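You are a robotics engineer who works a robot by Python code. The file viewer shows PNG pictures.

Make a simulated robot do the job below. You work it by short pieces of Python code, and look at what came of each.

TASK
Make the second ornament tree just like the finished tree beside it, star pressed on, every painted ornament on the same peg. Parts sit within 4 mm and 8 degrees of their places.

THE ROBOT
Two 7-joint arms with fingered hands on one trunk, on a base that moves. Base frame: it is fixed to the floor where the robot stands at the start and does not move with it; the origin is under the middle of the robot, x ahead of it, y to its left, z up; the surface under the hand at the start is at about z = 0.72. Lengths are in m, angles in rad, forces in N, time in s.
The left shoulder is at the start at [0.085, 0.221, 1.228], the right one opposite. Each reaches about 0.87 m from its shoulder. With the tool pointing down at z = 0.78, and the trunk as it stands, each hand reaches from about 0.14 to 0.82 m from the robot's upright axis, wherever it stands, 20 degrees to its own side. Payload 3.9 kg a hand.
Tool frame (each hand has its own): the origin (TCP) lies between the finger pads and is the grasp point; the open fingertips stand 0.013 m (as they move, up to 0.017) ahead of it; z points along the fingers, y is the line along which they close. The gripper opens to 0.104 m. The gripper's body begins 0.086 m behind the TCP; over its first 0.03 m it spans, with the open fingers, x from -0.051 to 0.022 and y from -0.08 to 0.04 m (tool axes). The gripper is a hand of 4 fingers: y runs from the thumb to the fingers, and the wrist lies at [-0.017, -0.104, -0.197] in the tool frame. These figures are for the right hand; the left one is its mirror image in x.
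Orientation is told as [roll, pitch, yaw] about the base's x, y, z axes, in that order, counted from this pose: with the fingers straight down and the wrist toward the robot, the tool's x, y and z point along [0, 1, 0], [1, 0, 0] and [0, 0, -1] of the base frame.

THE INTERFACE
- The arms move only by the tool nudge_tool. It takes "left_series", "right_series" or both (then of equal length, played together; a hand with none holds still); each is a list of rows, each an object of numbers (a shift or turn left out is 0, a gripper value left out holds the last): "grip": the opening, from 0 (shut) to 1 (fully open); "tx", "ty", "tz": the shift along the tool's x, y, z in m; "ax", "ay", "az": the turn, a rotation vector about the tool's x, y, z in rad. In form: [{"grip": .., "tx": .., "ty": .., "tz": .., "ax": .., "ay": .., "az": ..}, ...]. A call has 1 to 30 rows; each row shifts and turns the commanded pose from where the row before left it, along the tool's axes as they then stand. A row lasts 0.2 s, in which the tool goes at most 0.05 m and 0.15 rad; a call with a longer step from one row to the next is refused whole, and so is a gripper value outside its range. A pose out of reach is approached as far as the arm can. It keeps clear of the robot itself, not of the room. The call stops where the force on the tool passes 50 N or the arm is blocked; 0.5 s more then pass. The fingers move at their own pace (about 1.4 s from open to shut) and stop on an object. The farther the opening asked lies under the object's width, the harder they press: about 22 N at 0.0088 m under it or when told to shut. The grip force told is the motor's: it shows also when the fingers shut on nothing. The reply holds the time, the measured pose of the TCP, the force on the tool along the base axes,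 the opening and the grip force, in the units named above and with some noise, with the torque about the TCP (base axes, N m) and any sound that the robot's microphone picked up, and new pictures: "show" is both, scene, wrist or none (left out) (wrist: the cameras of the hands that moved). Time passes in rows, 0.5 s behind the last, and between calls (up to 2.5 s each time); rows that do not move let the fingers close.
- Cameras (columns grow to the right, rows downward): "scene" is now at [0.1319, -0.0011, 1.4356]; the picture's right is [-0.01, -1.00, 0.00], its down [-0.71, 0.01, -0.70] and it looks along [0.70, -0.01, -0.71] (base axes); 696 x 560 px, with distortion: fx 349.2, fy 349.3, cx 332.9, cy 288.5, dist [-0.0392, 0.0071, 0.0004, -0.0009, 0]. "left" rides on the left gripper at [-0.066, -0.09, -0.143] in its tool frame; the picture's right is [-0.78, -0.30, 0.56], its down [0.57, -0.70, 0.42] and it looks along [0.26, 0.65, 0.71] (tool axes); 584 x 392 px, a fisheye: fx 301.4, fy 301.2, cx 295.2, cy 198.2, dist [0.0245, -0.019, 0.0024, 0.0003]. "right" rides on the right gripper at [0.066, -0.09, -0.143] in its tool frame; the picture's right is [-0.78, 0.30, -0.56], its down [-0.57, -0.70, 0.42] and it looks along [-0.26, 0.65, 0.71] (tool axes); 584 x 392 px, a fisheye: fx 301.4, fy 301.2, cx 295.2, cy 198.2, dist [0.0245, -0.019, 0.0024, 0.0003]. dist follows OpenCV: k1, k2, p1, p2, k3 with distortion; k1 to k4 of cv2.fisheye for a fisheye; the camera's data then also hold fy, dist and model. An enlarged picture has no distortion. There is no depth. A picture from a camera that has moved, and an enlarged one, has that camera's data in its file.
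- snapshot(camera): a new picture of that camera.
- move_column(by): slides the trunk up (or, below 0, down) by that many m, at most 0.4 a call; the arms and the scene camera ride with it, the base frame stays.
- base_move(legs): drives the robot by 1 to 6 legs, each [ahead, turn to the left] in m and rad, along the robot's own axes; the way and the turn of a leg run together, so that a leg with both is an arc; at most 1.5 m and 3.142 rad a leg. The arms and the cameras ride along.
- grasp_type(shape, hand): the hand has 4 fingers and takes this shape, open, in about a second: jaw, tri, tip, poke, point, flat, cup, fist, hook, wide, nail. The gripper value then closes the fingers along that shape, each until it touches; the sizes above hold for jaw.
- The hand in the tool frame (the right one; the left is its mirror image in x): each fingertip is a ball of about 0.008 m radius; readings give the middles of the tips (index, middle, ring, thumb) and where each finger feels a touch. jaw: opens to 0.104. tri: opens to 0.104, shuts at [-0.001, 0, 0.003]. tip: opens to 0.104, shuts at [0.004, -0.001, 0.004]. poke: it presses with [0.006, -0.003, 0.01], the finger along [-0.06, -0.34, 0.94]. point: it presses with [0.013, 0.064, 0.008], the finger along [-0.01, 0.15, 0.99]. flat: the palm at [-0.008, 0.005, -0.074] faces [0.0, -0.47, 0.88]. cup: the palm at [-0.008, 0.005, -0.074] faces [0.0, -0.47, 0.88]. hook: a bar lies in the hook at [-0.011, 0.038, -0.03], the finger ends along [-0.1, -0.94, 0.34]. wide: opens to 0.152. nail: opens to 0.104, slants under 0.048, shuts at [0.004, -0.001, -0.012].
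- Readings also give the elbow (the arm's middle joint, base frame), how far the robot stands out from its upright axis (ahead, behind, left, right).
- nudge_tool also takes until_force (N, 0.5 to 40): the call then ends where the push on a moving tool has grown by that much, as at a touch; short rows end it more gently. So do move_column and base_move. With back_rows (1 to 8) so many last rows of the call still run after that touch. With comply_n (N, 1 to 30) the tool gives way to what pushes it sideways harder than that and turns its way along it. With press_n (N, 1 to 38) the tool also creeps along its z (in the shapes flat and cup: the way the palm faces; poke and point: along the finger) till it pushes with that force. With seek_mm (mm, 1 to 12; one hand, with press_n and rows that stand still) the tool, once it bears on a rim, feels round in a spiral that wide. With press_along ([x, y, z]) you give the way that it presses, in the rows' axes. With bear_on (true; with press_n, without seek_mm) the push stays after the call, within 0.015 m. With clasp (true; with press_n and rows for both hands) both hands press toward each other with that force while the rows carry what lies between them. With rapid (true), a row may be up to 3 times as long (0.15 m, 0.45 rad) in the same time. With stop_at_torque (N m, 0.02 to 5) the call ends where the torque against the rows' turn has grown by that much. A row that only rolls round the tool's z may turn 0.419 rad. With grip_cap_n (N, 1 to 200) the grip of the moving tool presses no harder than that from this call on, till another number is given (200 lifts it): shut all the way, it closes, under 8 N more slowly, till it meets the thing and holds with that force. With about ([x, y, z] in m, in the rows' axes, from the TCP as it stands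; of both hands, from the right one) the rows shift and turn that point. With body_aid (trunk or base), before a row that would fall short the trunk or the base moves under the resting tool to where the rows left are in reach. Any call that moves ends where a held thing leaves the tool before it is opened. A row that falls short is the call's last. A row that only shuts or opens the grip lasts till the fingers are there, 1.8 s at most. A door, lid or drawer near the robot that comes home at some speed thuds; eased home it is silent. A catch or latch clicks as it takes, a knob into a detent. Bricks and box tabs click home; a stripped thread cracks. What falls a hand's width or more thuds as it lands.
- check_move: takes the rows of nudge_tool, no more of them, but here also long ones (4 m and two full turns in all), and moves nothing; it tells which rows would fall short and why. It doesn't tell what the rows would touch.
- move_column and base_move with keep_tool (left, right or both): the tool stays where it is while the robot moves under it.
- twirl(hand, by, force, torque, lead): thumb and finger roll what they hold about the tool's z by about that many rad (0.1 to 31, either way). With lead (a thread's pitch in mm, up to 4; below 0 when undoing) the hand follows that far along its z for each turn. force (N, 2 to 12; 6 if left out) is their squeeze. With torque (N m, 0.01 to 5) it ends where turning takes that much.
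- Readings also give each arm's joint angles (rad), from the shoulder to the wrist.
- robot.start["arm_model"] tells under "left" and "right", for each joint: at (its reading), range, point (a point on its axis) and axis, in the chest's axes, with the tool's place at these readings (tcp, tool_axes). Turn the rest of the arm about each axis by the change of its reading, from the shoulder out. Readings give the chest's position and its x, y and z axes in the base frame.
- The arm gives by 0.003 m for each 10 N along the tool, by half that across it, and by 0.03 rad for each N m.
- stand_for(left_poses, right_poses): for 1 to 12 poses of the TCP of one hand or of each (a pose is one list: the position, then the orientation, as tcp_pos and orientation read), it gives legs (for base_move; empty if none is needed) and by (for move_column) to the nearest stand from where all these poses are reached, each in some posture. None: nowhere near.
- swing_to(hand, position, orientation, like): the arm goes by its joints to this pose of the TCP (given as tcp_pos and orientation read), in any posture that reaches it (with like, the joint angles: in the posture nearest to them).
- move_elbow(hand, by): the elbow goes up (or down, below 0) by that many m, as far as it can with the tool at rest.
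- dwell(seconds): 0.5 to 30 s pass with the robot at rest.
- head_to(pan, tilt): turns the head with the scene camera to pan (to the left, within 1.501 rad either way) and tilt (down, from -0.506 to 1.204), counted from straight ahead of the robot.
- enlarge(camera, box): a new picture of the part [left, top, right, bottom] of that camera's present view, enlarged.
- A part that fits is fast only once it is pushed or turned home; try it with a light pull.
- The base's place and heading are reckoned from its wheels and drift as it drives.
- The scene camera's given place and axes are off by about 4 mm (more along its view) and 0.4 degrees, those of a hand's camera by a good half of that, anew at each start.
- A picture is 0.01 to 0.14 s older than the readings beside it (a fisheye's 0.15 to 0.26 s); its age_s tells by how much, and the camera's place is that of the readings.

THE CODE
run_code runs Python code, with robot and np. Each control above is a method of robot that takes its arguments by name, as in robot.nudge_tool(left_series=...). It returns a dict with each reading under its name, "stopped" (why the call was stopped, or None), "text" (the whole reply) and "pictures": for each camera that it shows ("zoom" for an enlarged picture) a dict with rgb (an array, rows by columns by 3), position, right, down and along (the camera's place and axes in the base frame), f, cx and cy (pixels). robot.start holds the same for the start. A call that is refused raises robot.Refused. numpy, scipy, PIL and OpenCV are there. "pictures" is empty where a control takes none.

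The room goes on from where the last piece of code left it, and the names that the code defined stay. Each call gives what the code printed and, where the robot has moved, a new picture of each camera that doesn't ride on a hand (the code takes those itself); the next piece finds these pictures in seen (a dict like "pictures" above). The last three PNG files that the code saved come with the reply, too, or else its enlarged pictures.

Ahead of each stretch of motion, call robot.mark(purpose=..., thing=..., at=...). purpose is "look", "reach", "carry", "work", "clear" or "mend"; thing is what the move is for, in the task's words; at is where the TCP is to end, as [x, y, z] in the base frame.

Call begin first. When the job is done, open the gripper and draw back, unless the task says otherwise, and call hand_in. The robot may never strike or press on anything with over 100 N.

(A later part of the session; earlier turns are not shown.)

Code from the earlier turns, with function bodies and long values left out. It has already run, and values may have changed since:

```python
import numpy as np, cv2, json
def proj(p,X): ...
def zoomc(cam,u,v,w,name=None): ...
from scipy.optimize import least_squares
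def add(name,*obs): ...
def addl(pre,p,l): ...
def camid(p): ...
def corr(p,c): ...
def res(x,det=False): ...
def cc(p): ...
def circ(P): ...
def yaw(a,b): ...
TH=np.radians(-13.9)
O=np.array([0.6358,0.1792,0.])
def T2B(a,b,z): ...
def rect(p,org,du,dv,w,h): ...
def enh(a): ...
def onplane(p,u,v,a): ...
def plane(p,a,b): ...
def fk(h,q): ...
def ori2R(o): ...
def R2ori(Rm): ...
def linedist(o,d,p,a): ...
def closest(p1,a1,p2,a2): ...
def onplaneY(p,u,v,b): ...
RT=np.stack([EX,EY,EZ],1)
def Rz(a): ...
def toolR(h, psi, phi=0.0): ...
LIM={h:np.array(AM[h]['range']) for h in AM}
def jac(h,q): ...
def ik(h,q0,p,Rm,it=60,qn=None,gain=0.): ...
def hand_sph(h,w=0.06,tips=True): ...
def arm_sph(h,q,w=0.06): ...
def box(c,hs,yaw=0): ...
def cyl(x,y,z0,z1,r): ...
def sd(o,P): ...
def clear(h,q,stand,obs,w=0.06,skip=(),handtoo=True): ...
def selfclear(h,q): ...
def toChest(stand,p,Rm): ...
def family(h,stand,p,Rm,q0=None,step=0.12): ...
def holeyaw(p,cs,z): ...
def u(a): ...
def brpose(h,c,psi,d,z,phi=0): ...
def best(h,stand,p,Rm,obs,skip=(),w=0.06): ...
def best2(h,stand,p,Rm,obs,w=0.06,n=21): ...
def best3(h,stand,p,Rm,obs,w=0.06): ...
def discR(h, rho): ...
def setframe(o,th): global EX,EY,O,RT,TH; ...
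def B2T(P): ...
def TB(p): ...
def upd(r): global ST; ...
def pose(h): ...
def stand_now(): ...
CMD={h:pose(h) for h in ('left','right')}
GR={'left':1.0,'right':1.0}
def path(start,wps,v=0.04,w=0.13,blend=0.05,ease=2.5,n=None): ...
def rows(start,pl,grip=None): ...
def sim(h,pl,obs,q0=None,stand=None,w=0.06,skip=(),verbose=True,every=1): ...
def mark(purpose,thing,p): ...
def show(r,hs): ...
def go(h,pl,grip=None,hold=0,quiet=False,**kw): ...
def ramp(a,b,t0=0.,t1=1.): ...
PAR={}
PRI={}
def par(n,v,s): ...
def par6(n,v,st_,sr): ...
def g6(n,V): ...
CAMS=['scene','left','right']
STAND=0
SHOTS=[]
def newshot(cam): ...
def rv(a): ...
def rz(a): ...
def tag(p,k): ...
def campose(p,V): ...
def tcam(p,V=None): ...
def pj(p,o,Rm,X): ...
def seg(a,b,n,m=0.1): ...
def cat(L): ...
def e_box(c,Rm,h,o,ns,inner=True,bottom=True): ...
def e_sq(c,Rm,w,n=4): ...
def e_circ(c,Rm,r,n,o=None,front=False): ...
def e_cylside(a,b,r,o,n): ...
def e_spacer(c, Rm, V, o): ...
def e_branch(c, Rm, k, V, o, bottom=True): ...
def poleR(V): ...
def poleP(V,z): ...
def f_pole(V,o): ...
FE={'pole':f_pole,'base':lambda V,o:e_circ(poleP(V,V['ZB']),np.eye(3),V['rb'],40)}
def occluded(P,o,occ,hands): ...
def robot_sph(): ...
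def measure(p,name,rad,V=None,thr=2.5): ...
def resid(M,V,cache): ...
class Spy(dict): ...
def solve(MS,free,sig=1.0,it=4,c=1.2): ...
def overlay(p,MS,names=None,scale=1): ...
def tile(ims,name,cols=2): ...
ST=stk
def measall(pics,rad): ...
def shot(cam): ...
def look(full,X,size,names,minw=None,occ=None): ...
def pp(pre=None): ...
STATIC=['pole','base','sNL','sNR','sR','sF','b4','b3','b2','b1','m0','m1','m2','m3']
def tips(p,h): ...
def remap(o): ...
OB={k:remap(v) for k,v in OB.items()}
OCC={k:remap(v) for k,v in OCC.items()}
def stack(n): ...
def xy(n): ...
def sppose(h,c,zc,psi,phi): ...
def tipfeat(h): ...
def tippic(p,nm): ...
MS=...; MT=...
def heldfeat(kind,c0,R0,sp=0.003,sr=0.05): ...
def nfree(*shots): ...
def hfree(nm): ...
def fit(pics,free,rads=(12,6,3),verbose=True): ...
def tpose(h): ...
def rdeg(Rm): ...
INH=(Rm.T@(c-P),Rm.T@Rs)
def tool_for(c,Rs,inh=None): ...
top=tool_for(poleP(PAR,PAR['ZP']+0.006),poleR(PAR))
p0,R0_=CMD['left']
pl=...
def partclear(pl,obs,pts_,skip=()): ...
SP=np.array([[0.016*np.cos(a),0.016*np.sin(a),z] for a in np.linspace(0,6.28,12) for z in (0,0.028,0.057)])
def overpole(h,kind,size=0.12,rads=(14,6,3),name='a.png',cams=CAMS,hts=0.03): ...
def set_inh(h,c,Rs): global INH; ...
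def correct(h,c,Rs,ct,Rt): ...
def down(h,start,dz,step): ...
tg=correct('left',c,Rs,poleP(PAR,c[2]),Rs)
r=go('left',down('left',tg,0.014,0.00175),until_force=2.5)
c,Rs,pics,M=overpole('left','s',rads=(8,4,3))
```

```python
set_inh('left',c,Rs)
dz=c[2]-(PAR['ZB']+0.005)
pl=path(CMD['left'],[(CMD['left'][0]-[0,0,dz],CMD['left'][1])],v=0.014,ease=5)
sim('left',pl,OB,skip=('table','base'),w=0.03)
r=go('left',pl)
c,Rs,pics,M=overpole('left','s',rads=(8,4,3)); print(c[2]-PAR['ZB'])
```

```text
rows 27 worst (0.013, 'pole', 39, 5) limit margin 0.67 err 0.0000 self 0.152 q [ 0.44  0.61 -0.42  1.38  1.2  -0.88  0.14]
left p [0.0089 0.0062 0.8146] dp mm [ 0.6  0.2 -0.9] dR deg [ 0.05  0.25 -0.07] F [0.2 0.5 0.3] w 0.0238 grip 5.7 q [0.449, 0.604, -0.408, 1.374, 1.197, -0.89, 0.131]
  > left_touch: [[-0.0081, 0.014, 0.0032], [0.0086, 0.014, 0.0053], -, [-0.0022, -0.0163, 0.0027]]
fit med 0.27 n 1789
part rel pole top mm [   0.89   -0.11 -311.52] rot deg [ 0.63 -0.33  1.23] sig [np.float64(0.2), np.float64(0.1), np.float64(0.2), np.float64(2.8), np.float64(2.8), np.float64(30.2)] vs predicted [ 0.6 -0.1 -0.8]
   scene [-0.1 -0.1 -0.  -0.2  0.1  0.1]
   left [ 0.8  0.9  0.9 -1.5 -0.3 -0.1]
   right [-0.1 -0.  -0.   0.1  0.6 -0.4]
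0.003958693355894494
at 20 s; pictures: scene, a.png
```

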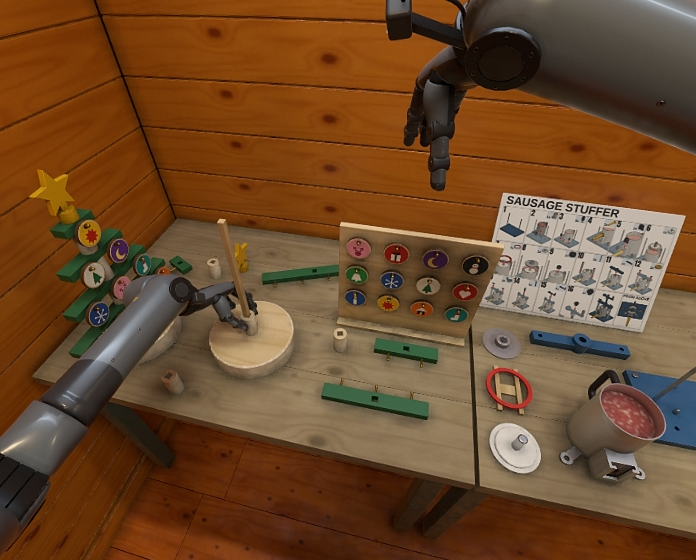

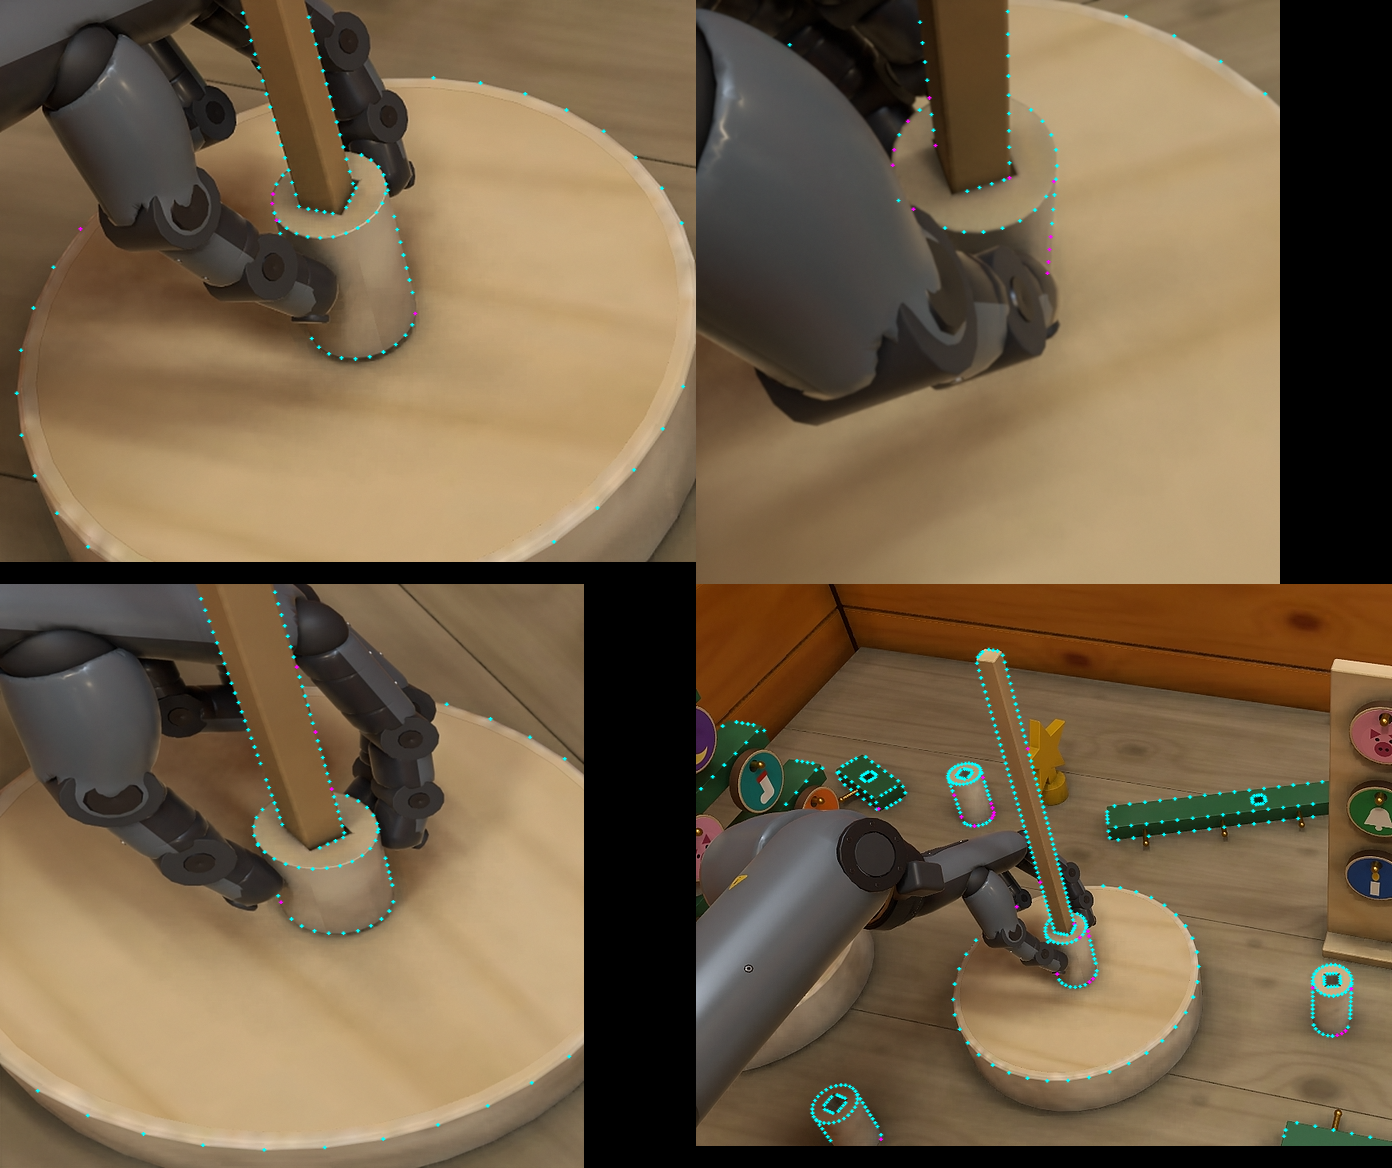

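```python
r=go('left',down('left',CMD['left'],0.005,0.00125),until_force=2.0)
CS=[-0.325,-0.16,0,1.30]
def brpose(h,c,psi,d,z,phi=0):
    Rm=toolR(h,psi,phi); s=1 if h=='right' else -1
    return np.array([c[0],c[1],z])-s*d*u(psi+90),Rm
def famlist(h,stand,p,Rm,obs,q0=None,step=0.2):
    lo,hi=LIM[h].T
    for q in family(h,stand,p,Rm,q0,step):
        P=fk(h,q)[2]; print(np.round(q,2),clear(h,q,stand,obs,skip=('table',),handtoo=False),'self %.3f'%selfclear(h,q),'elb',np.round(rz(stand[2])@P[3]+[stand[0],stand[1],stand[3]],2),'m %.2f'%min((q-lo).min(),(hi-q).min()))
g4=brpose('left',xy('b4'),22.5,0.059,PAR['ZT']+0.0115+0.004)
famlist('left',CS,*g4,{**OB,**stack(1)})
```

```text
STOPPED: stopped in row 4 (left hand): the force on the tool changed by as much as was asked; the commanded pose now lies on the row's line, as far along as the tool got
left p [0.0088 0.0052 0.8138] dp mm [0. 0. 0.] dR deg [0. 0. 0.] F [ 0.1 -0.1  1.3] w 0.0244 grip 5.9 q [0.447, 0.602, -0.41, 1.368, 1.199, -0.885, 0.126]
  > left_touch: [[-0.0073, 0.0144, 0.003], [0.0088, 0.0136, 0.0059], -, [0.0, -0.0162, 0.0035]]
[ 1.38  0.36 -2.53  1.33  0.59 -0.7   2.67] (0.05, 'pole', 13) self 0.165 elb [0.04 0.08 1.24] m 0.03
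[ 1.31  0.42 -2.41  1.33  0.55 -0.76  2.57] (0.048, 'pole', 14) self 0.170 elb [0.04 0.1  1.23] m 0.15
[ 1.23  0.48 -2.29  1.32  0.5  -0.81  2.46] (0.045, 'pole', 15) self 0.173 elb [0.03 0.12 1.21] m 0.28
[ 1.15  0.52 -2.16  1.32  0.46 -0.85  2.36] (0.041, 'pole', 15) self 0.174 elb [0.02 0.14 1.2 ] m 0.41
[ 1.07  0.56 -2.02  1.31  0.4  -0.89  2.27] (0.037, 'pole', 15) self 0.174 elb [0.01 0.15 1.18] m 0.54
[ 0.98  0.58 -1.89  1.3   0.35 -0.93  2.17] (0.032, 'pole', 15) self 0.172 elb [-0.01  0.16  1.16] m 0.68
[ 0.89  0.58 -1.76  1.29  0.29 -0.96  2.08] (0.026, 'pole', 15) self 0.168 elb [-0.02  0.17  1.15] m 0.81
[ 0.8   0.58 -1.62  1.28  0.23 -0.98  1.98] (0.019, 'pole', 15) self 0.163 elb [-0.04  0.17  1.13] m 0.95
[ 0.71  0.56 -1.49  1.26  0.17 -1.    1.89] (0.012, 'pole', 15) self 0.155 elb [-0.05  0.17  1.11] m 0.96
[ 0.62  0.53 -1.35  1.24  0.1  -1.02  1.8 ] (0.005, 'pole', 15) self 0.146 elb [-0.07  0.16  1.09] m 0.93
[ 0.54  0.48 -1.22  1.23  0.03 -1.02  1.7 ] (-0.003, 'pole', 15) self 0.134 elb [-0.09  0.16  1.08] m 0.88
[ 0.47  0.43 -1.09  1.21 -0.05 -1.02  1.61] (-0.01, 'pole', 15) self 0.121 elb [-0.1   0.15  1.06] m 0.83
[ 0.4   0.36 -0.96  1.19 -0.13 -1.02  1.52] (-0.02, 'pole', 14) self 0.100 elb [-0.12  0.13  1.05] m 0.76
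[ 0.34  0.29 -0.84  1.17 -0.21 -1.01  1.42] (-0.031, 'pole', 14) self 0.076 elb [-0.13  0.12  1.04] m 0.69
[ 0.3   0.21 -0.72  1.15 -0.3  -0.99  1.33] (-0.04, 'pole', 14) self 0.052 elb [-0.14  0.1   1.03] m 0.61
[ 0.26  0.13 -0.6   1.13 -0.38 -0.96  1.25] (-0.029, 'pole', 14) self 0.028 elb [-0.15  0.08  1.03] m 0.53
[ 0.22  0.04 -0.47  1.11 -0.47 -0.93  1.16] (-0.016, 'pole', 14) self 0.005 elb [-0.16  0.06  1.02] m 0.44
[ 0.2  -0.05 -0.35  1.09 -0.56 -0.89  1.08] (-0.003, 'pole', 14) self -0.013 elb [-0.17  0.03  1.02] m 0.35
[ 0.19 -0.14 -0.23  1.07 -0.65 -0.85  1.  ] (0.01, 'pole', 14) self -0.017 elb [-0.17  0.01  1.03] m 0.26
[ 0.19 -0.23 -0.1   1.06 -0.74 -0.81  0.93] (0.022, 'pole', 14) self -0.035 elb [-0.17 -0.01  1.03] m 0.17
[ 0.2  -0.32  0.03  1.05 -0.83 -0.76  0.86] (0.033, 'pole', 14) self -0.044 elb [-0.17 -0.03  1.04] m 0.08
at 21 s; pictures: scene
```

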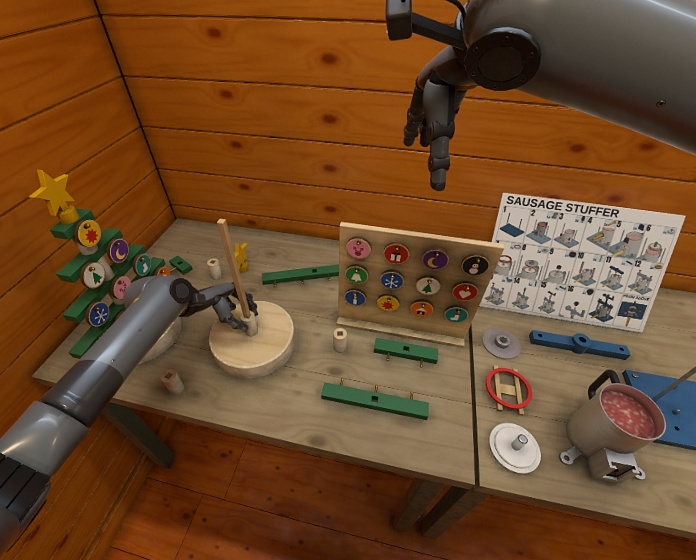

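```python
def fromChest(stand,p,Rm): Rs=rz(stand[2]); return Rs@p+[stand[0],stand[1],stand[3]],Rs@Rm
def simswing(h,q0,q1,stand,obs,n=21,verbose=False):
    w=(9,); sc=9
    for t in np.linspace(0,1,n):
        q=np.array(q0)*(1-t)+np.array(q1)*t; c=clear(h,q,stand,obs,0.1); w=min(w,(*c,round(t,2))); sc=min(sc,selfclear(h,q))
        if verbose: print(round(t,2),fromChest(stand,*fk(h,q)[:2])[0],c)
    print('swing worst',w,'self %.3f'%sc)
O1={**OB,**stack(1)}
qg=np.array([1.19,0.5,-2.22,1.32,0.48,-0.83,2.41]); qg,e=ik('left',qg,*toChest(CS,*g4)); 
ready=(g4[0]*[1,1,0]+[-0.04,0,1.235],g4[1])
pl=path(g4,[(g4[0]+[0,0,0.2],g4[1]),ready]); qr=sim('left',pl,O1,qg,CS,skip=('table',),verbose=2,every=2)
S0_=stand_now(); rd=fromChest(S0_,*fk('left',qr)[:2]); print('ready now',rd[0])
p0,R0_=CMD['left']
mid=(np.array([-0.13,0.075,0.96]),toolR('left',15,12))
plr=path(CMD['left'],[(p0+[0,0.05,0.04],R0_,0.025),mid])
qm=sim('left',plr,O1,skip=('table',),verbose=2)
simswing('left',qm,qr,S0_,O1,11,True)
```

```text
0 [ 0.2558 -0.0232  0.7427] [ 1.21  0.52 -2.22  1.35  0.48 -0.84  2.41] (0.044, 'pole', 15) 0.0
2 [ 0.2558 -0.0232  0.8018] [ 1.34  0.64 -2.2   1.57  0.53 -0.91  2.38] (0.047, 'pole', 16) 0.0
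4 [ 0.2558 -0.0232  0.8756] [ 1.5   0.77 -2.18  1.79  0.61 -0.98  2.32] (0.048, 'pole', 17) 0.0
6 [ 0.2531 -0.0232  0.9494] [ 1.65  0.9  -2.16  1.97  0.72 -1.03  2.23] (0.059, 'pole', 20) 0.0
8 [ 0.2442 -0.0232  1.0227] [ 1.8   1.02 -2.12  2.12  0.86 -1.09  2.14] (0.096, 'pole', 20) 0.0
10 [ 0.2344 -0.0232  1.0959] [ 1.95  1.13 -2.07  2.22  1.03 -1.15  2.03] (0.155, 'pole', 20) 0.0
12 [ 0.2246 -0.0232  1.1691] [ 2.1   1.22 -2.    2.27  1.23 -1.22  1.9 ] (0.194, 'pole', 39) 0.0
14 [ 0.2168 -0.0232  1.2277] [ 2.2   1.27 -1.93  2.26  1.38 -1.29  1.79] (0.202, 'wallB', 29) 0.0
rows 16 worst (0.044, 'pole', 15, 0) limit margin 0.25 err 0.0000 self 0.175 q [ 2.21  1.28 -1.92  2.26  1.4  -1.3   1.78]
ready now [-0.0817 -0.0631  1.1569]
0 [0.0088 0.0107 0.8183] [ 0.45  0.61 -0.4   1.38  1.21 -0.9   0.13] (0.019, 's0', 39) 0.0
1 [0.0088 0.0274 0.8316] [ 0.46  0.64 -0.38  1.37  1.24 -0.93  0.11] (0.032, 's0', 39) 0.0
2 [0.0027 0.0522 0.8554] [ 0.46  0.7  -0.34  1.41  1.26 -0.97  0.13] (0.046, 'pole', 30) 0.0
3 [-0.0231  0.0597  0.8782] [ 0.36  0.79 -0.33  1.62  1.15 -0.98  0.29] (0.043, 'pole', 30) 0.0
4 [-0.0513  0.0638  0.8998] [ 0.26  0.86 -0.3   1.81  1.04 -1.01  0.45] (0.047, 'pole', 30) 0.0
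5 [-0.0794  0.0678  0.9213] [ 0.18  0.93 -0.26  1.97  0.94 -1.06  0.58] (0.06, 'pole', 30) 0.0
6 [-0.1075  0.0718  0.9428] [ 0.09  0.99 -0.2   2.11  0.86 -1.12  0.69] (0.081, 'pole', 30) 0.0
7 [-0.1244  0.0742  0.9557] [ 0.04  1.03 -0.17  2.19  0.82 -1.16  0.74] (0.095, 'pole', 30) 0.0
8 [-0.13   0.075  0.96 ] [ 0.02  1.04 -0.15  2.22  0.8  -1.17  0.76] (0.1, 'pole', 30) 0.0
rows 9 worst (0.019, 's0', 39, 0) limit margin 0.29 err 0.0000 self 0.152 q [ 0.02  1.04 -0.15  2.22  0.8  -1.17  0.76]
0.0 [-0.13   0.075  0.96 ] (0.091, 'pole', 30)
0.1 [-0.0989  0.0098  0.9844] (0.027, 'pole', 30)
0.2 [-0.0821 -0.0461  1.0068] (0.014, 'pole', 36)
0.3 [-0.0754 -0.0898  1.0254] (0.029, 'pole', 35)
0.4 [-0.0745 -0.1198  1.0403] (0.057, 'pole', 35)
0.5 [-0.0759 -0.1359  1.0531] (0.074, 'pole', 35)
0.6 [-0.0774 -0.1389  1.0661] (0.078, 'pole', 35)
0.7 [-0.0779 -0.1307  1.0816] (0.072, 'pole', 36)
0.8 [-0.0779 -0.1136  1.1016] (0.06, 'pole', 36)
0.9 [-0.0787 -0.0903  1.1268] (0.065, 'pole', 36)
1.0 [-0.0817 -0.0631  1.1569] (0.09, 'pole', 30)
swing worst (0.014, 'pole', 36, np.float64(0.2)) self 0.190
at 21 s; pictures: none, as the robot has not moved
```

```python
for dx,dy,z in ((-0.06,0.02,1.26),(-0.08,0.04,1.26)):
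    ready=(g4[0]*[1,1,0]+[dx,dy,z],g4[1])
    qr=sim('left',path(g4,[(g4[0]+[0,0,0.2],g4[1]),ready]),O1,qg,CS,skip=('table',))
    for m in ((-0.13,0.075,1.1),(-0.14,0.09,1.14)):
        mid=(np.array(m),toolR('left',15,5))
        plr=path(CMD['left'],[(p0+[0,0.05,0.04],R0_,0.025),(np.array([-0.07,0.07,0.95]),toolR('left',10,20),0.08),mid])
        qm=sim('left',plr,O1,skip=('table','s0'))
        simswing('left',qm,qr,S0_,O1,21)
def drive(stand,legs,n=12):
    x,y,a,z=stand; out=[]
    for L,t in legs:
        for i in range(n):
            a2=a+t/n/2; k=np.sinc(t/n/2/np.pi); x+=L/n*k*np.cos(a2); y+=L/n*k*np.sin(a2); a+=t/n; out.append([x,y,a,z])
    return out
def legs_for(stand,goal,t1):
    f=lambda v:[[v[0],t1],[v[1],0.],[v[2],goal[2]-stand[2]-t1]]
    s_=least_squares(lambda v:np.r_[(np.array(drive(stand,f(v),4)[-1][:2])-goal[:2])*100,(v[0]-v[2])*0.1],[0.1,0.1,0.1]); return f(s_.x)
for t1 in (0.42,0.5,0.55):
    lg=legs_for(S0_,CS,t1); D=drive([*S0_[:3],1.30],lg)
    print(np.round(lg,3).tolist(),min(clear('left',qr,s_,O1,0.1) for s_ in D),min(clear('right',np.array(ST['right_joint angles']),s_,O1,0.1) for s_ in D),min(np.hypot(s_[0]+0.17,s_[1]+0.44) for s_ in D))
```

```text
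rows 16 worst (0.044, 'pole', 15, 0) limit margin 0.18 err 0.0000 self 0.176 q [ 2.28  1.39 -1.91  2.32  1.45 -1.34  1.72]
rows 12 worst (0.024, 'pole', 28, 0) limit margin 0.22 err 0.0000 self 0.152 q [ 0.31  1.19 -0.04  2.29  1.04 -1.5   0.82]
swing worst (0.055, 'pole', 30, np.float64(0.15)) self 0.196
rows 13 worst (0.024, 'pole', 28, 0) limit margin 0.25 err 0.0000 self 0.152 q [ 0.34  1.24  0.06  2.27  1.16 -1.56  0.79]
swing worst (0.083, 'pole', 36, np.float64(0.3)) self 0.196
rows 16 worst (0.044, 'pole', 15, 0) limit margin 0.11 err 0.0000 self 0.176 q [ 2.31  1.49 -1.94  2.4   1.44 -1.36  1.7 ]
rows 12 worst (0.024, 'pole', 28, 0) limit margin 0.22 err 0.0000 self 0.152 q [ 0.31  1.19 -0.04  2.29  1.04 -1.5   0.82]
swing worst (0.058, 'pole', 30, np.float64(0.15)) self 0.189
rows 13 worst (0.024, 'pole', 28, 0) limit margin 0.25 err 0.0000 self 0.152 q [ 0.34  1.24  0.06  2.27  1.16 -1.56  0.79]
swing worst (0.09, 'pole', 30, np.float64(0.2)) self 0.189
[[0.042, 0.42], [0.218, 0.0], [0.042, -0.663]] (0.101, 'mstar', 30) (0.172, 'wallB', 36) 0.3200390601161051
[[0.077, 0.5], [0.152, 0.0], [0.077, -0.743]] (0.101, 'mstar', 30) (0.177, 'wallB', 36) 0.3200390601161055
[[0.094, 0.55], [0.118, 0.0], [0.094, -0.793]] (0.101, 'mstar', 30) (0.178, 'wallB', 36) 0.3200390601161052
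at 21 s; pictures: none, as the robot has not moved
```

```python
def release(h,g,**kw):
    r=upd(robot.nudge_tool(**{h+'_series':[{'grip':float(g)}]},**kw)); GR[h]=g; show(r,[h]); return r
def swing(h,p,Rm,like):
    r=upd(robot.swing_to(hand=h,position=[float(x) for x in TB(p)],orientation=[float(x) for x in R2ori(RT@Rm)],like=[float(x) for x in like])); CMD[h]=(np.array(p),Rm); show(r,[h]); return r
ready=(g4[0]*[1,1,0]+[-0.06,0.02,1.26],g4[1])
qr=sim('left',path(g4,[(g4[0]+[0,0,0.2],g4[1]),ready]),O1,qg,CS,skip=('table',))
rd=fromChest(S0_,*fk('left',qr)[:2])
mid=(np.array([-0.14,0.09,1.14]),toolR('left',15,5))
mark('clear','first spacer',mid[0])
release('left',0.55)
p0,R0_=CMD['left']
plr=path(CMD['left'],[(p0+[0,0.05,0.04],R0_,0.025),(np.array([-0.07,0.07,0.95]),toolR('left',10,20),0.08),mid])
r=go('left',plr,grip=ramp(0.55,0.7,0.3,1))
simswing('left',ST['left_joint angles'],qr,stand_now(),O1,21)
mark('reach','longest branch',g4[0])
r=swing('left',*rd,qr); print(qr)
```

```text
rows 16 worst (0.044, 'pole', 15, 0) limit margin 0.18 err 0.0000 self 0.176 q [ 2.28  1.39 -1.91  2.32  1.45 -1.34  1.72]
left p [0.0089 0.0052 0.8134] dp mm [ 0.1  0.  -0.4] dR deg [ 0.06 -0.06 -0.17] F [ 0.  -0.5 -0.5] w 0.0574 grip 0.1 q [0.447, 0.602, -0.41, 1.367, 1.199, -0.885, 0.124]
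  > left_mean force: [-0.07, -0.1, 0.49]
  > right_mean force: [0.01, 0.03, 0.01]
left p [-0.1413  0.0921  1.1374] dp mm [-1.3  2.1 -2.6] dR deg [-0.23 -0.42 -0.13] F [-0.7  0.3  0.2] w 0.0746 grip 0.0 q [0.326, 1.215, 0.077, 2.271, 1.145, -1.566, 0.773]
swing worst (0.083, 'pole', 36, np.float64(0.3)) self 0.196
left p [-0.1059 -0.0482  1.1812] dp mm [-0.   0.4 -0.7] dR deg [0.1  0.15 0.02] F [-0.5  0.6 -0.8] w 0.0747 grip 0.1 q [2.199, 1.4, -1.829, 2.316, 1.438, -1.381, 1.71]
[ 2.2802  1.3873 -1.9149  2.3167  1.4545 -1.3435  1.7208]
at 29 s; pictures: scene
```

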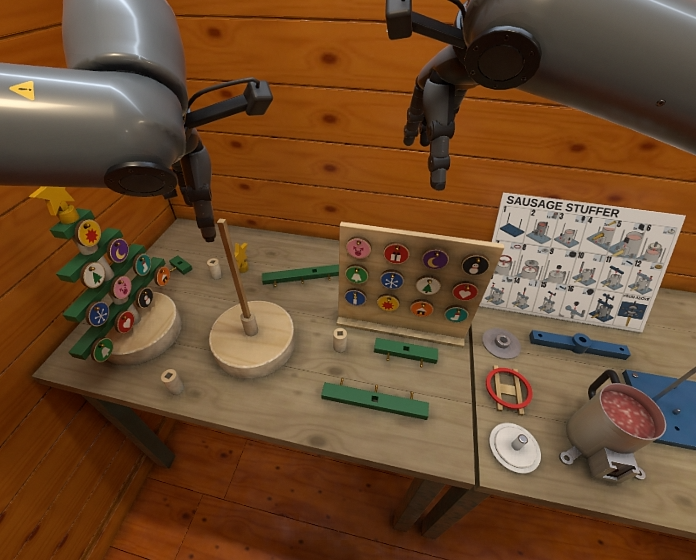

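```python
FE['s0']=lambda V,o:e_spacer(np.array([V['s0x'],V['s0y'],V['s0z']]),rz(V['s0a']),V,o)
par('s0x',PAR['px'],0.002); par('s0y',PAR['py'],0.002); par('s0z',PAR['ZB']+0.001,0.003); par('s0a',PAR['pa'],0.05)
OCC['s0']=cyl(PAR['px'],PAR['py'],PAR['ZB'],PAR['ZB']+0.057,0.016)
STATIC.append('s0')
f=shot('left'); fs=shot('scene'); fr=shot('right')
new=[look(f,poleP(PAR,0.82),0.25,STATIC),look(f,poleP(PAR,1.05),0.1,STATIC),look(f,(0.27,-0.05,0.73),0.35,STATIC),look(f,(0,-0.3,0.73),0.3,STATIC),look(fs,poleP(PAR,0.9),0.42,STATIC),look(fs,(0,-0.3,0.73),0.3,STATIC),look(fr,poleP(PAR,0.9),0.3,STATIC),look(fr,(0,-0.3,0.73),0.3,STATIC)]
M,sg=fit(new,nfree(f,fs,fr)+['s0x','s0y','s0z','s0a'],(10,5,3))
print([np.round(g6(f"n{x['shot']}_",PAR)*1000,1) for x in (f,fs,fr)])
KEEP=MS+MT+M
def globalsolve(it=2):
    used=set()
    for M_ in KEEP:
        if 'dep' not in M_: V=Spy(PAR); resid(M_,V,{}); M_['dep']=V.used
        used|=M_['dep']
    return solve(KEEP,[k for k in PAR if k in used],it=it)
for k in PRI:
    if k[0]=='n' and int(k[-1])<3: PRI[k]=(0,0.0006)
print(globalsolve()[1:]); pp(['m','Z','t','w','ho','hs','r','p','L','b','s'])
def column(by,**kw):
    z0=ST['chest position'][2]; r=upd(robot.move_column(by=by,**kw))
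    for h in CMD:
        if kw.get('keep_tool') not in (h,'both'): CMD[h]=(CMD[h][0]+[0,0,by],CMD[h][1])
    show(r,['left','right']); return r
r=column(0.08)
lg=legs_for(stand_now(),CS,0.5); print(lg)
r=upd(robot.base_move(legs=[[float(a),float(b)] for a,b in lg])); print(r['text'])
```

```text
fit med 0.24 n 2099
[array([-0.7,  0.5,  0.7, -1.4,  0.3, -1.4]), array([-0.2,  0.1, -0.1, -0. ,  0.2, -0.1]), array([-0.1, -0.2,  0.1,  0.5,  0.3, -0.3])]
(0.2654359819657113, 8022)
mscene0=3.6 mscene1=0.1 mscene2=2.9 mscene3=-2.2 mscene4=2.0 mscene5=4.7 mleft0=-3.0 mleft1=-1.8 mleft2=-0.5 mleft3=0.4 mleft4=1.2 mleft5=2.0 mright0=0.4 mright1=-2.3 mright2=4.8 mright3=0.6 mright4=0.7 mright5=-0.7 ZT=719.2 tb=17.7 wb=31.7 hole=13.1 hs=56.6 rs=15.8 ZB=768.0 rb=99.9 ZP=1083.7 wp=11.3 px=7.5 py=3.3 pa=-0.79d ptx=-0.2 pty=0.1 peg=19.0 L0=152.9 L1=113.9 L2=74.9 L3=35.8 b4x=278.9 b4y=-78.0 b4a=22.44d b3x=-82.1 b3y=-307.5 b3a=180.36d b2x=62.4 b2y=-362.9 b2a=-0.19d b1x=223.7 b1y=329.5 b1a=-27.10d sNLx=-148.0 sNLy=129.1 sNLa=-10.09d sNRx=-147.3 sNRy=-1.9 sNRa=-37.18d sRx=43.2 sRy=-204.3 sRa=15.66d sFx=211.0 sFy=203.7 sFa=-2.72d mx=-24.9 my=301.5 ma=89.69d rtip=7.2 s0x=7.5 s0y=2.8 s0z=769.4 s0a=-0.86d
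left p [-0.1057 -0.0493  1.2617] dp mm [ 0.2 -0.8 -0.2] dR deg [ 0.1   0.15 -0.09] F [ 0.3 -0.7  0.9] w 0.0747 grip 0.0 q [2.21, 1.398, -1.84, 2.314, 1.442, -1.377, 1.71]
right p [-0.01   -0.3202  1.3175] dp mm [ 0.3 -0.2 -1.3] dR deg [-0.03  0.11  0.  ] F [-0.3  0.3  0.8] w 0.1038 grip 0.1 q [1.499, 1.264, -0.92, 2.129, 1.365, -1.583, 1.196]
[[np.float64(0.07632965238359958), 0.5], [np.float64(0.15351365378205664), 0.0], [np.float64(0.07632965238359958), np.float64(-0.7426007660272118)]]
clock: 36.1
left_tcp_pos: [0.8271, 0.1247, 1.2616]
left_orientation: [0.002, -0.003, 0.131]
left_wrist_force: [0.4, -0.1, 0.1]
left_torque: [0.0, 0.0, -0.01]
left_width: 0.0747
left_finger_force: 0.0
left_shape: tri
left_fingertips: [[-0.0117, 0.044, 0.004], [0.0115, 0.0449, 0.0042], [0.0307, -0.0072, -0.0535], [0.0, -0.0455, 0.0035]]
left_joint angles: [2.206, 1.401, -1.836, 2.32, 1.436, -1.379, 1.712]
left_elbow: [0.5995, 0.4569, 1.488]
right_tcp_pos: [0.781, -0.1617, 1.3176]
right_orientation: [0.0, -0.001, -0.26]
right_wrist_force: [-0.3, -0.2, 0.0]
right_torque: [-0.02, 0.02, -0.01]
right_width: 0.1036
right_finger_force: 0.1
right_shape: jaw
right_fingertips: [[0.0123, 0.0591, 0.0029], [-0.0111, 0.0598, 0.004], [-0.0345, 0.0605, -0.0005], [0.0002, -0.0596, 0.0014]]
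right_joint angles: [1.497, 1.264, -0.916, 2.129, 1.365, -1.583, 1.194]
right_elbow: [0.4415, -0.3834, 1.3922]
trunk travel left (down, up): [-0.754, 0.186]
robot x, y, heading: [0.2815, 0.1035, -0.257]
stands out: [0.626, 0.238, 0.498, 0.496]
chest position: [0.2806, 0.1046, 1.3021]
chest axes: [[0.9671, -0.2544, 0.0002], [0.2544, 0.9671, -0.0006], [0.0, 0.0006, 1.0]]
head pan, tilt: [-0.014, 0.796]
at 36 s; pictures: scene, 132_zoom.png, 133_zoom.png, 134_zoom.png
```

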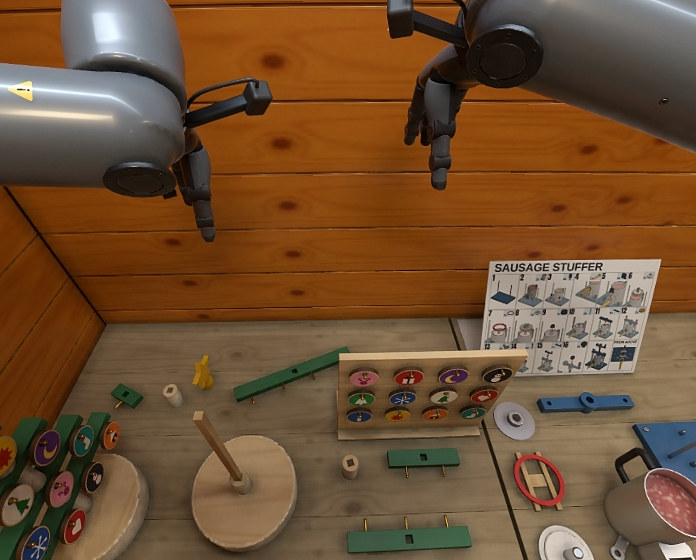

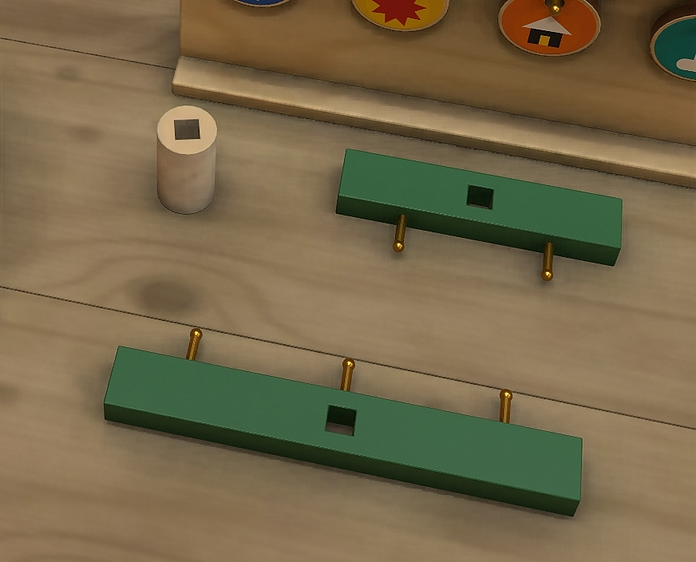

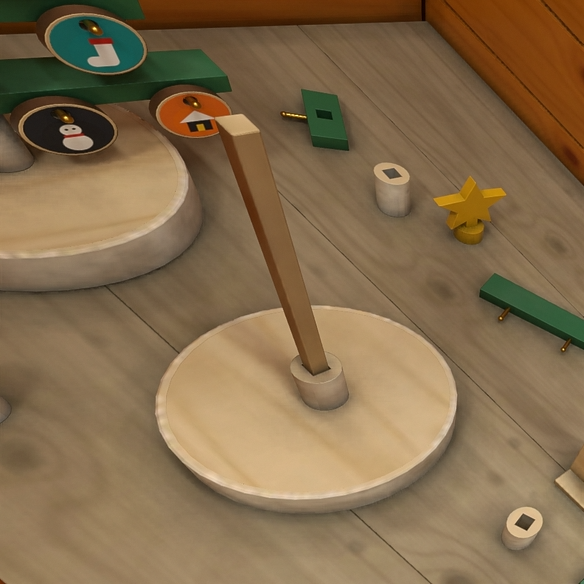

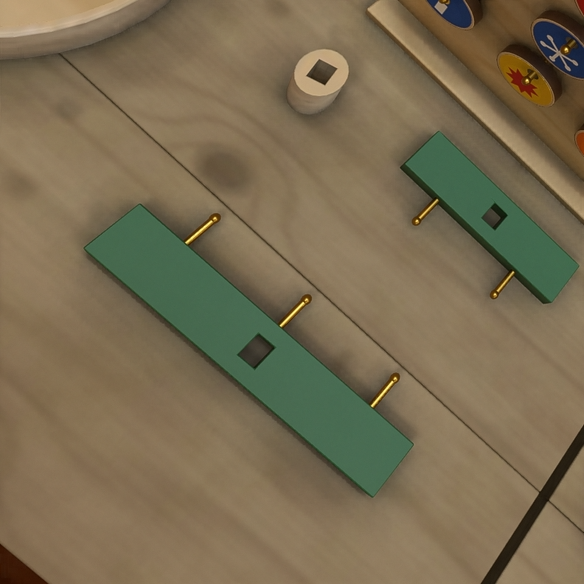

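```python
def relocalize(targets,cams=CAMS,rads=(30,15,7,3),name='a.png',keep=False):
    global STAND
    STAND+=1; k=STAND; par(f'f{k}x',0,0.02); par(f'f{k}y',0,0.02); par(f'f{k}a',0,0.03)
    sh=[shot(c) for c in cams]; pics=[]
    for x in sh:
        q=tcam(x); W,H=(696,560) if x['cam']=='scene' else (584,392)
        for X,size in targets:
            if (np.array(X)-q['position'])@q['along']<0.1: continue
            uv=proj(q,X)[0]
            if 10<uv[0]<W-10 and 10<uv[1]<H-10: pics.append(look(x,X,size,STATIC))
    ff=[f'f{k}x',f'f{k}y',f'f{k}a']
    for rad in rads[:2]:
        M=measall(pics,rad); solve(M,ff,it=2,c=3)
    M,sg=fit(pics,ff+nfree(*sh),rads[1:])
    print('drift',[round(PAR[x]*1000,1) for x in ff],[np.round(g6(f"n{x['shot']}_",PAR)*1000,1) for x in sh])
    tile([cv2.resize(overlay(p,M),None,fx=0.6,fy=0.6,interpolation=cv2.INTER_AREA) for p in pics[:9]],name,3)
    if keep: KEEP.extend(M)
    a=PAR[f'f{k}a']; t=np.array([PAR[f'f{k}x'],PAR[f'f{k}y'],0]); RT2=RT@rz(a).T
    setframe(O-RT2@t,TH-a)
    STAND+=1; k=STAND; par(f'f{k}x',0,0.0006); par(f'f{k}y',0,0.0006); par(f'f{k}a',0,0.001)
    for h in CMD: CMD[h]=pose(h)
    print('stand',np.round(stand_now(),4)); return pics,M
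def newshot(cam):
    k=len(SHOTS); SHOTS.append(dict(cam=cam,stand=STAND,clock=ST['clock'])); par6(f'n{k}_',np.zeros(6),.0006,.0012); return k
TG=[(poleP(PAR,0.88),0.4),((0.27,-0.07,0.73),0.4),((-0.01,-0.3,0.73),0.35),((0.21,0.25,0.75),0.3)]
pics,M=relocalize(TG,keep=True)
g4=brpose('left',xy('b4'),np.degrees(PAR['b4a']),0.059,PAR['ZT']+0.0115+0.004)
pre=(g4[0]+[0,0,0.06],g4[1])
pl=path(CMD['left'],[(g4[0]+[0,0,0.3],g4[1],0.15),pre]); q=sim('left',pl,O1,skip=('table',),verbose=2,every=2)
q=sim('left',path(pre,[g4]),O1,q,skip=('table',))
```

```text
fit med 0.23 n 1500
drift [np.float64(0.8), np.float64(1.5), np.float64(7.6)] [array([ 0.1,  0.3,  0.2,  0.4, -0.2, -0.4]), array([-0.1,  0.4,  0.2,  0.4,  0.9,  1.7]), array([-0. ,  0.1,  0.7,  1.1,  1. , -1.4])]
stand [-0.3249 -0.1587 -0.007   1.3021]
0 [ 0.2015 -0.0045  1.2543] [ 2.19  1.39 -1.85  2.31  1.41 -1.36  1.72] (0.18, 'wallL', 4) 0.0
2 [ 0.216  -0.0096  1.1962] [ 2.09  1.32 -1.92  2.31  1.26 -1.28  1.82] (0.187, 'wallL', 7) 0.0
4 [ 0.2338 -0.0157  1.1235] [ 1.95  1.21 -2.    2.25  1.07 -1.2   1.95] (0.178, 'pole', 20) 0.0
6 [ 0.2471 -0.0203  1.0497] [ 1.81  1.08 -2.06  2.14  0.91 -1.13  2.07] (0.119, 'pole', 20) 0.0
8 [ 0.2545 -0.0229  0.975 ] [ 1.66  0.96 -2.11  2.01  0.76 -1.07  2.18] (0.071, 'pole', 20) 0.0
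10 [ 0.2564 -0.0235  0.8999] [ 1.51  0.83 -2.14  1.85  0.63 -1.01  2.27] (0.051, 'pole', 18) 0.0
12 [ 0.2564 -0.0235  0.8247] [ 1.36  0.7  -2.17  1.64  0.54 -0.95  2.34] (0.047, 'pole', 16) 0.0
14 [ 0.2564 -0.0235  0.7947] [ 1.3   0.64 -2.17  1.54  0.51 -0.92  2.37] (0.047, 'pole', 16) 0.0
rows 15 worst (0.047, 'pole', 16, 12) limit margin 0.20 err 0.0000 self 0.186 q [ 1.3   0.64 -2.17  1.54  0.51 -0.92  2.37]
rows 4 worst (0.043, 'pole', 15, 3) limit margin 0.37 err 0.0000 self 0.174 q [ 1.17  0.51 -2.19  1.31  0.47 -0.84  2.39]
at 36 s; pictures: a.png
```

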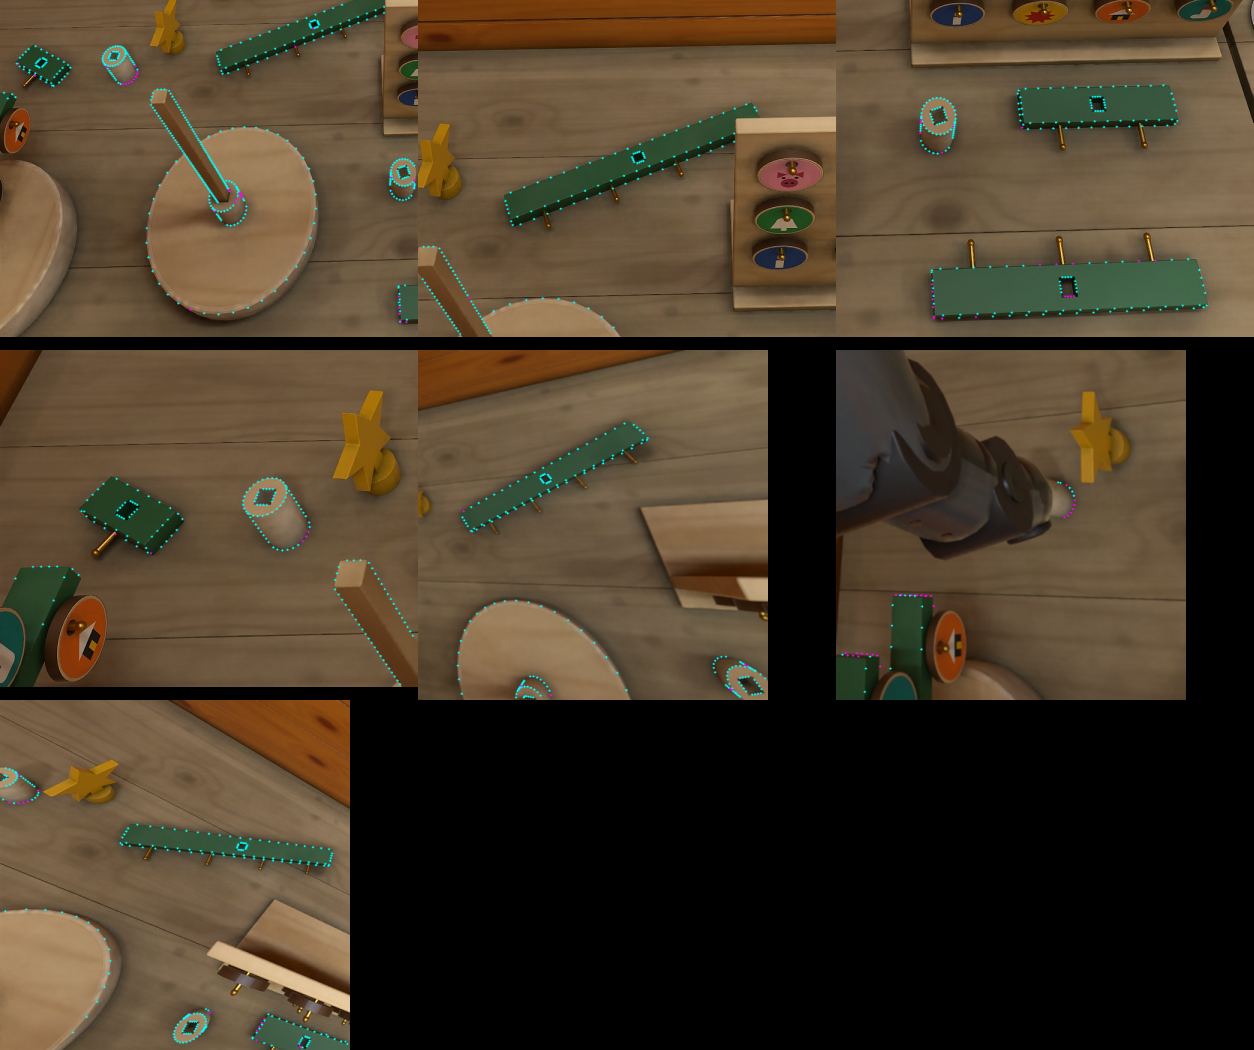

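```python
g4=brpose('left',xy('b4'),np.degrees(PAR['b4a']),0.059,PAR['ZT']+0.0155,4)
pre=(g4[0]+[0,0,0.035],g4[1])
mark('reach','longest branch',g4[0])
r=upd(robot.grasp_type(shape='jaw',hand='left'))
pl=path(CMD['left'],[(g4[0]+[0,0,0.3],g4[1],0.15),pre],v=0.035,ease=4); q=sim('left',pl,O1,skip=('table',))
r=go('left',pl,grip=ramp(1,0.5,0.2,0.8),grip_cap_n=200); print(ST['left_fingertips'])
def prelook(h,name,X,size,extra,rads=(12,6,3),cams=None,keep=True,file='a.png'):
    sh=[shot(c) for c in (cams or [h,'scene'])]; pics=[look(x,X,size,STATIC) for x in sh]
    for x in sh:
        q=tcam(x); W,H=(696,560) if x['cam']=='scene' else (584,392)
        for Y,sz in extra:
            if (np.array(Y)-q['position'])@q['along']<0.05: continue
            uv=proj(q,Y)[0]
            if 10<uv[0]<W-10 and 10<uv[1]<H-10: pics.append(look(x,Y,sz,STATIC))
    M,sg=fit(pics,nfree(*sh),rads)
    for x in sh: print('  ',x['cam'],np.round(g6(f"n{x['shot']}_",PAR)*1000,1))
    if keep: KEEP.extend(M)
    tile([tips(dict(p,rgb=overlay(p,M)),h) for p in pics[:2]],file)
    # tool pose as the hand camera's fit has it
    x=sh[0]; o,Rc=campose(x,PAR); V=dict(PAR); V.update({k:0. for k in nfree(x)}); o0,Rc0=campose(x,V); P,Rm=tpose(h); D=Rc@Rc0.T
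    Pt,Rt=o+D@(P-o0),D@Rm; print('true tool - cmd mm',np.round((Pt-CMD[h][0])*1000,1),rdeg(Rt@CMD[h][1].T)); return Pt,Rt
Pt,Rt=prelook('left','b4',(*xy('b4'),0.73),0.16,[((*xy('b4'),0.73),0.36),((0.21,0.25,0.75),0.3),(poleP(PAR,0.85),0.3)])
```

```text
rows 19 worst (0.045, 'pole', 17, 13) limit margin 0.19 err 0.0000 self 0.185 q [ 1.21  0.64 -2.16  1.48  0.39 -0.85  2.45]
left p [ 0.256  -0.0253  0.7698] dp mm [-0.3 -1.8  0.1] dR deg [-0.    0.12  0.14] F [-0.3 -0.3 -0.1] w 0.0517 grip 0.1 q [1.169, 0.651, -2.096, 1.471, 0.374, -0.876, 2.396]
[[-0.0097, 0.0332, 0.0039], [0.011, 0.034, 0.0039], [0.0324, 0.0331, 0.0006], [0.0002, -0.0333, 0.003]]
fit med 0.28 n 562
   left [-0.3  0.4 -1.5 -1.4 -0.2 -0.2]
   scene [ 0.5  0.3 -0.1  0.7 -1.  -0.8]
true tool - cmd mm [-1.7 -2.1  1.1] [-0.    0.19  0.2 ]
at 41 s; pictures: scene, a.png
```

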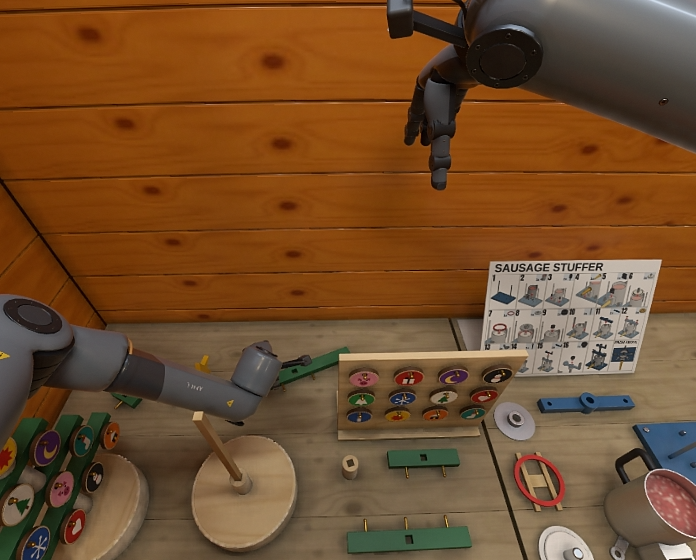

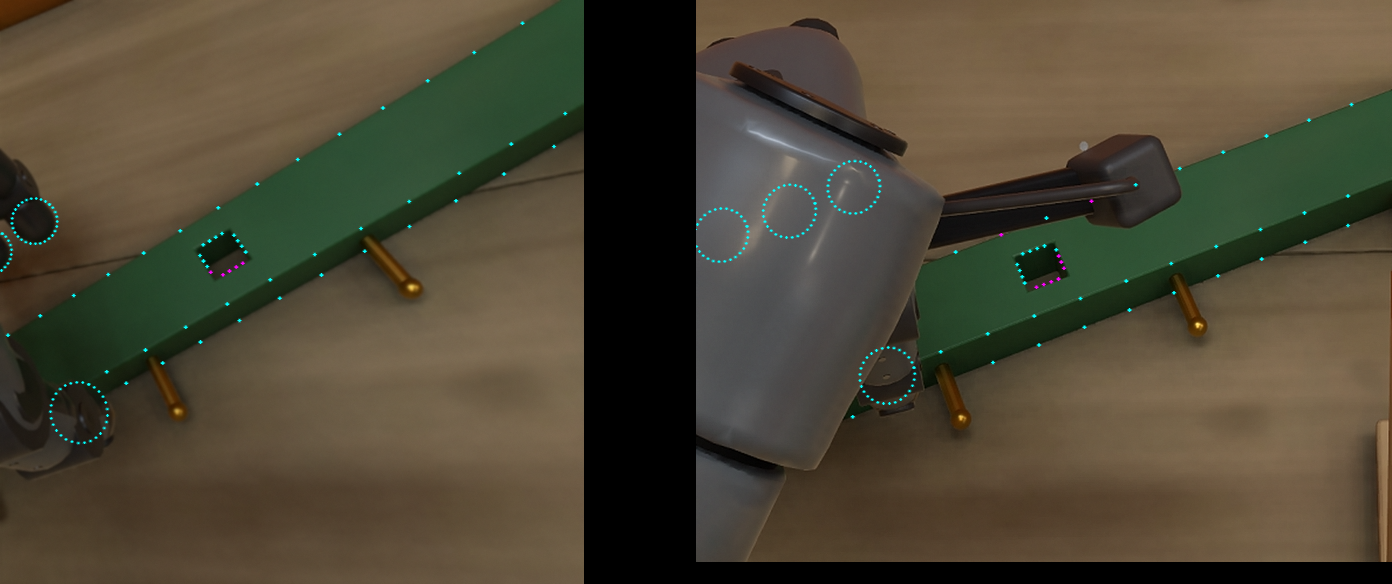

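```python
tg=(g4[0]+[0.0013,0.0015,-0.0004],g4[1])
r=go('left',path(CMD['left'],[tg],n=7,ease=1.5),until_force=4)
if not r['stopped']:
    r=release('left',0.0); print(ST['left_fingertips'])
    STATIC.remove('b4')
    c0=np.array([*xy('b4'),PAR['ZT']+PAR['tb']/2]); nm,po=heldfeat(0,c0,rz(PAR['b4a']))
    sh=[shot(c) for c in CAMS]
    pics=[look(x,c0,0.14,STATIC+[nm]) for x in sh]+[look(x,c0,0.38,STATIC+[nm]) for x in sh]
    M,sg=fit(pics,nfree(*sh)+hfree(nm)); print(g6(nm,PAR)[:3]*1000,np.degrees(g6(nm,PAR)[3:]))
    tile([overlay(p,M) for p in (pics[1],pics[2],pics[4],pics[5])],'a.png')
    c,Rs=po(PAR); set_inh('left',c,Rs); print(INH[0]*1000)
```

```text
left p [ 0.2568 -0.0242  0.7351] dp mm [-0.9 -2.2  0.8] dR deg [-0.03  0.05  0.26] F [-0.3 -0.9  1.1] w 0.0517 grip 0.0 q [1.087, 0.579, -2.087, 1.325, 0.34, -0.827, 2.405]
  > left_touch: [-, [0.0154, 0.0327, 0.0127], -, -]
left p [ 0.2566 -0.0245  0.7348] dp mm [-1.  -2.5  0.5] dR deg [-0.01 -0.    0.08] F [-0.7  0.1 -0.3] w 0.0237 grip 22.4 q [1.086, 0.579, -2.087, 1.325, 0.339, -0.827, 2.407]
  > left_mean force: [-0.21, 0.13, 0.28]
  > left_touch: [[-0.0093, 0.016, 0.004], [0.0114, 0.0141, 0.0038], [0.0305, 0.0137, 0.0005], [0.0, -0.0162, 0.0034]]
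  > right_mean force: [-0.11, -0.13, -0.14]
[[-0.0087, 0.0201, 0.0043], [0.0119, 0.0201, 0.0034], [0.0313, 0.0184, -0.0004], [-0.0003, -0.0232, 0.003]]
fit med 0.29 n 411
[-0.0618  0.0848  0.9912] [ 0.3222 -0.5806  1.6564]
[-57.373    0.0141   9.8156]
at 45 s; pictures: scene, a.png
```

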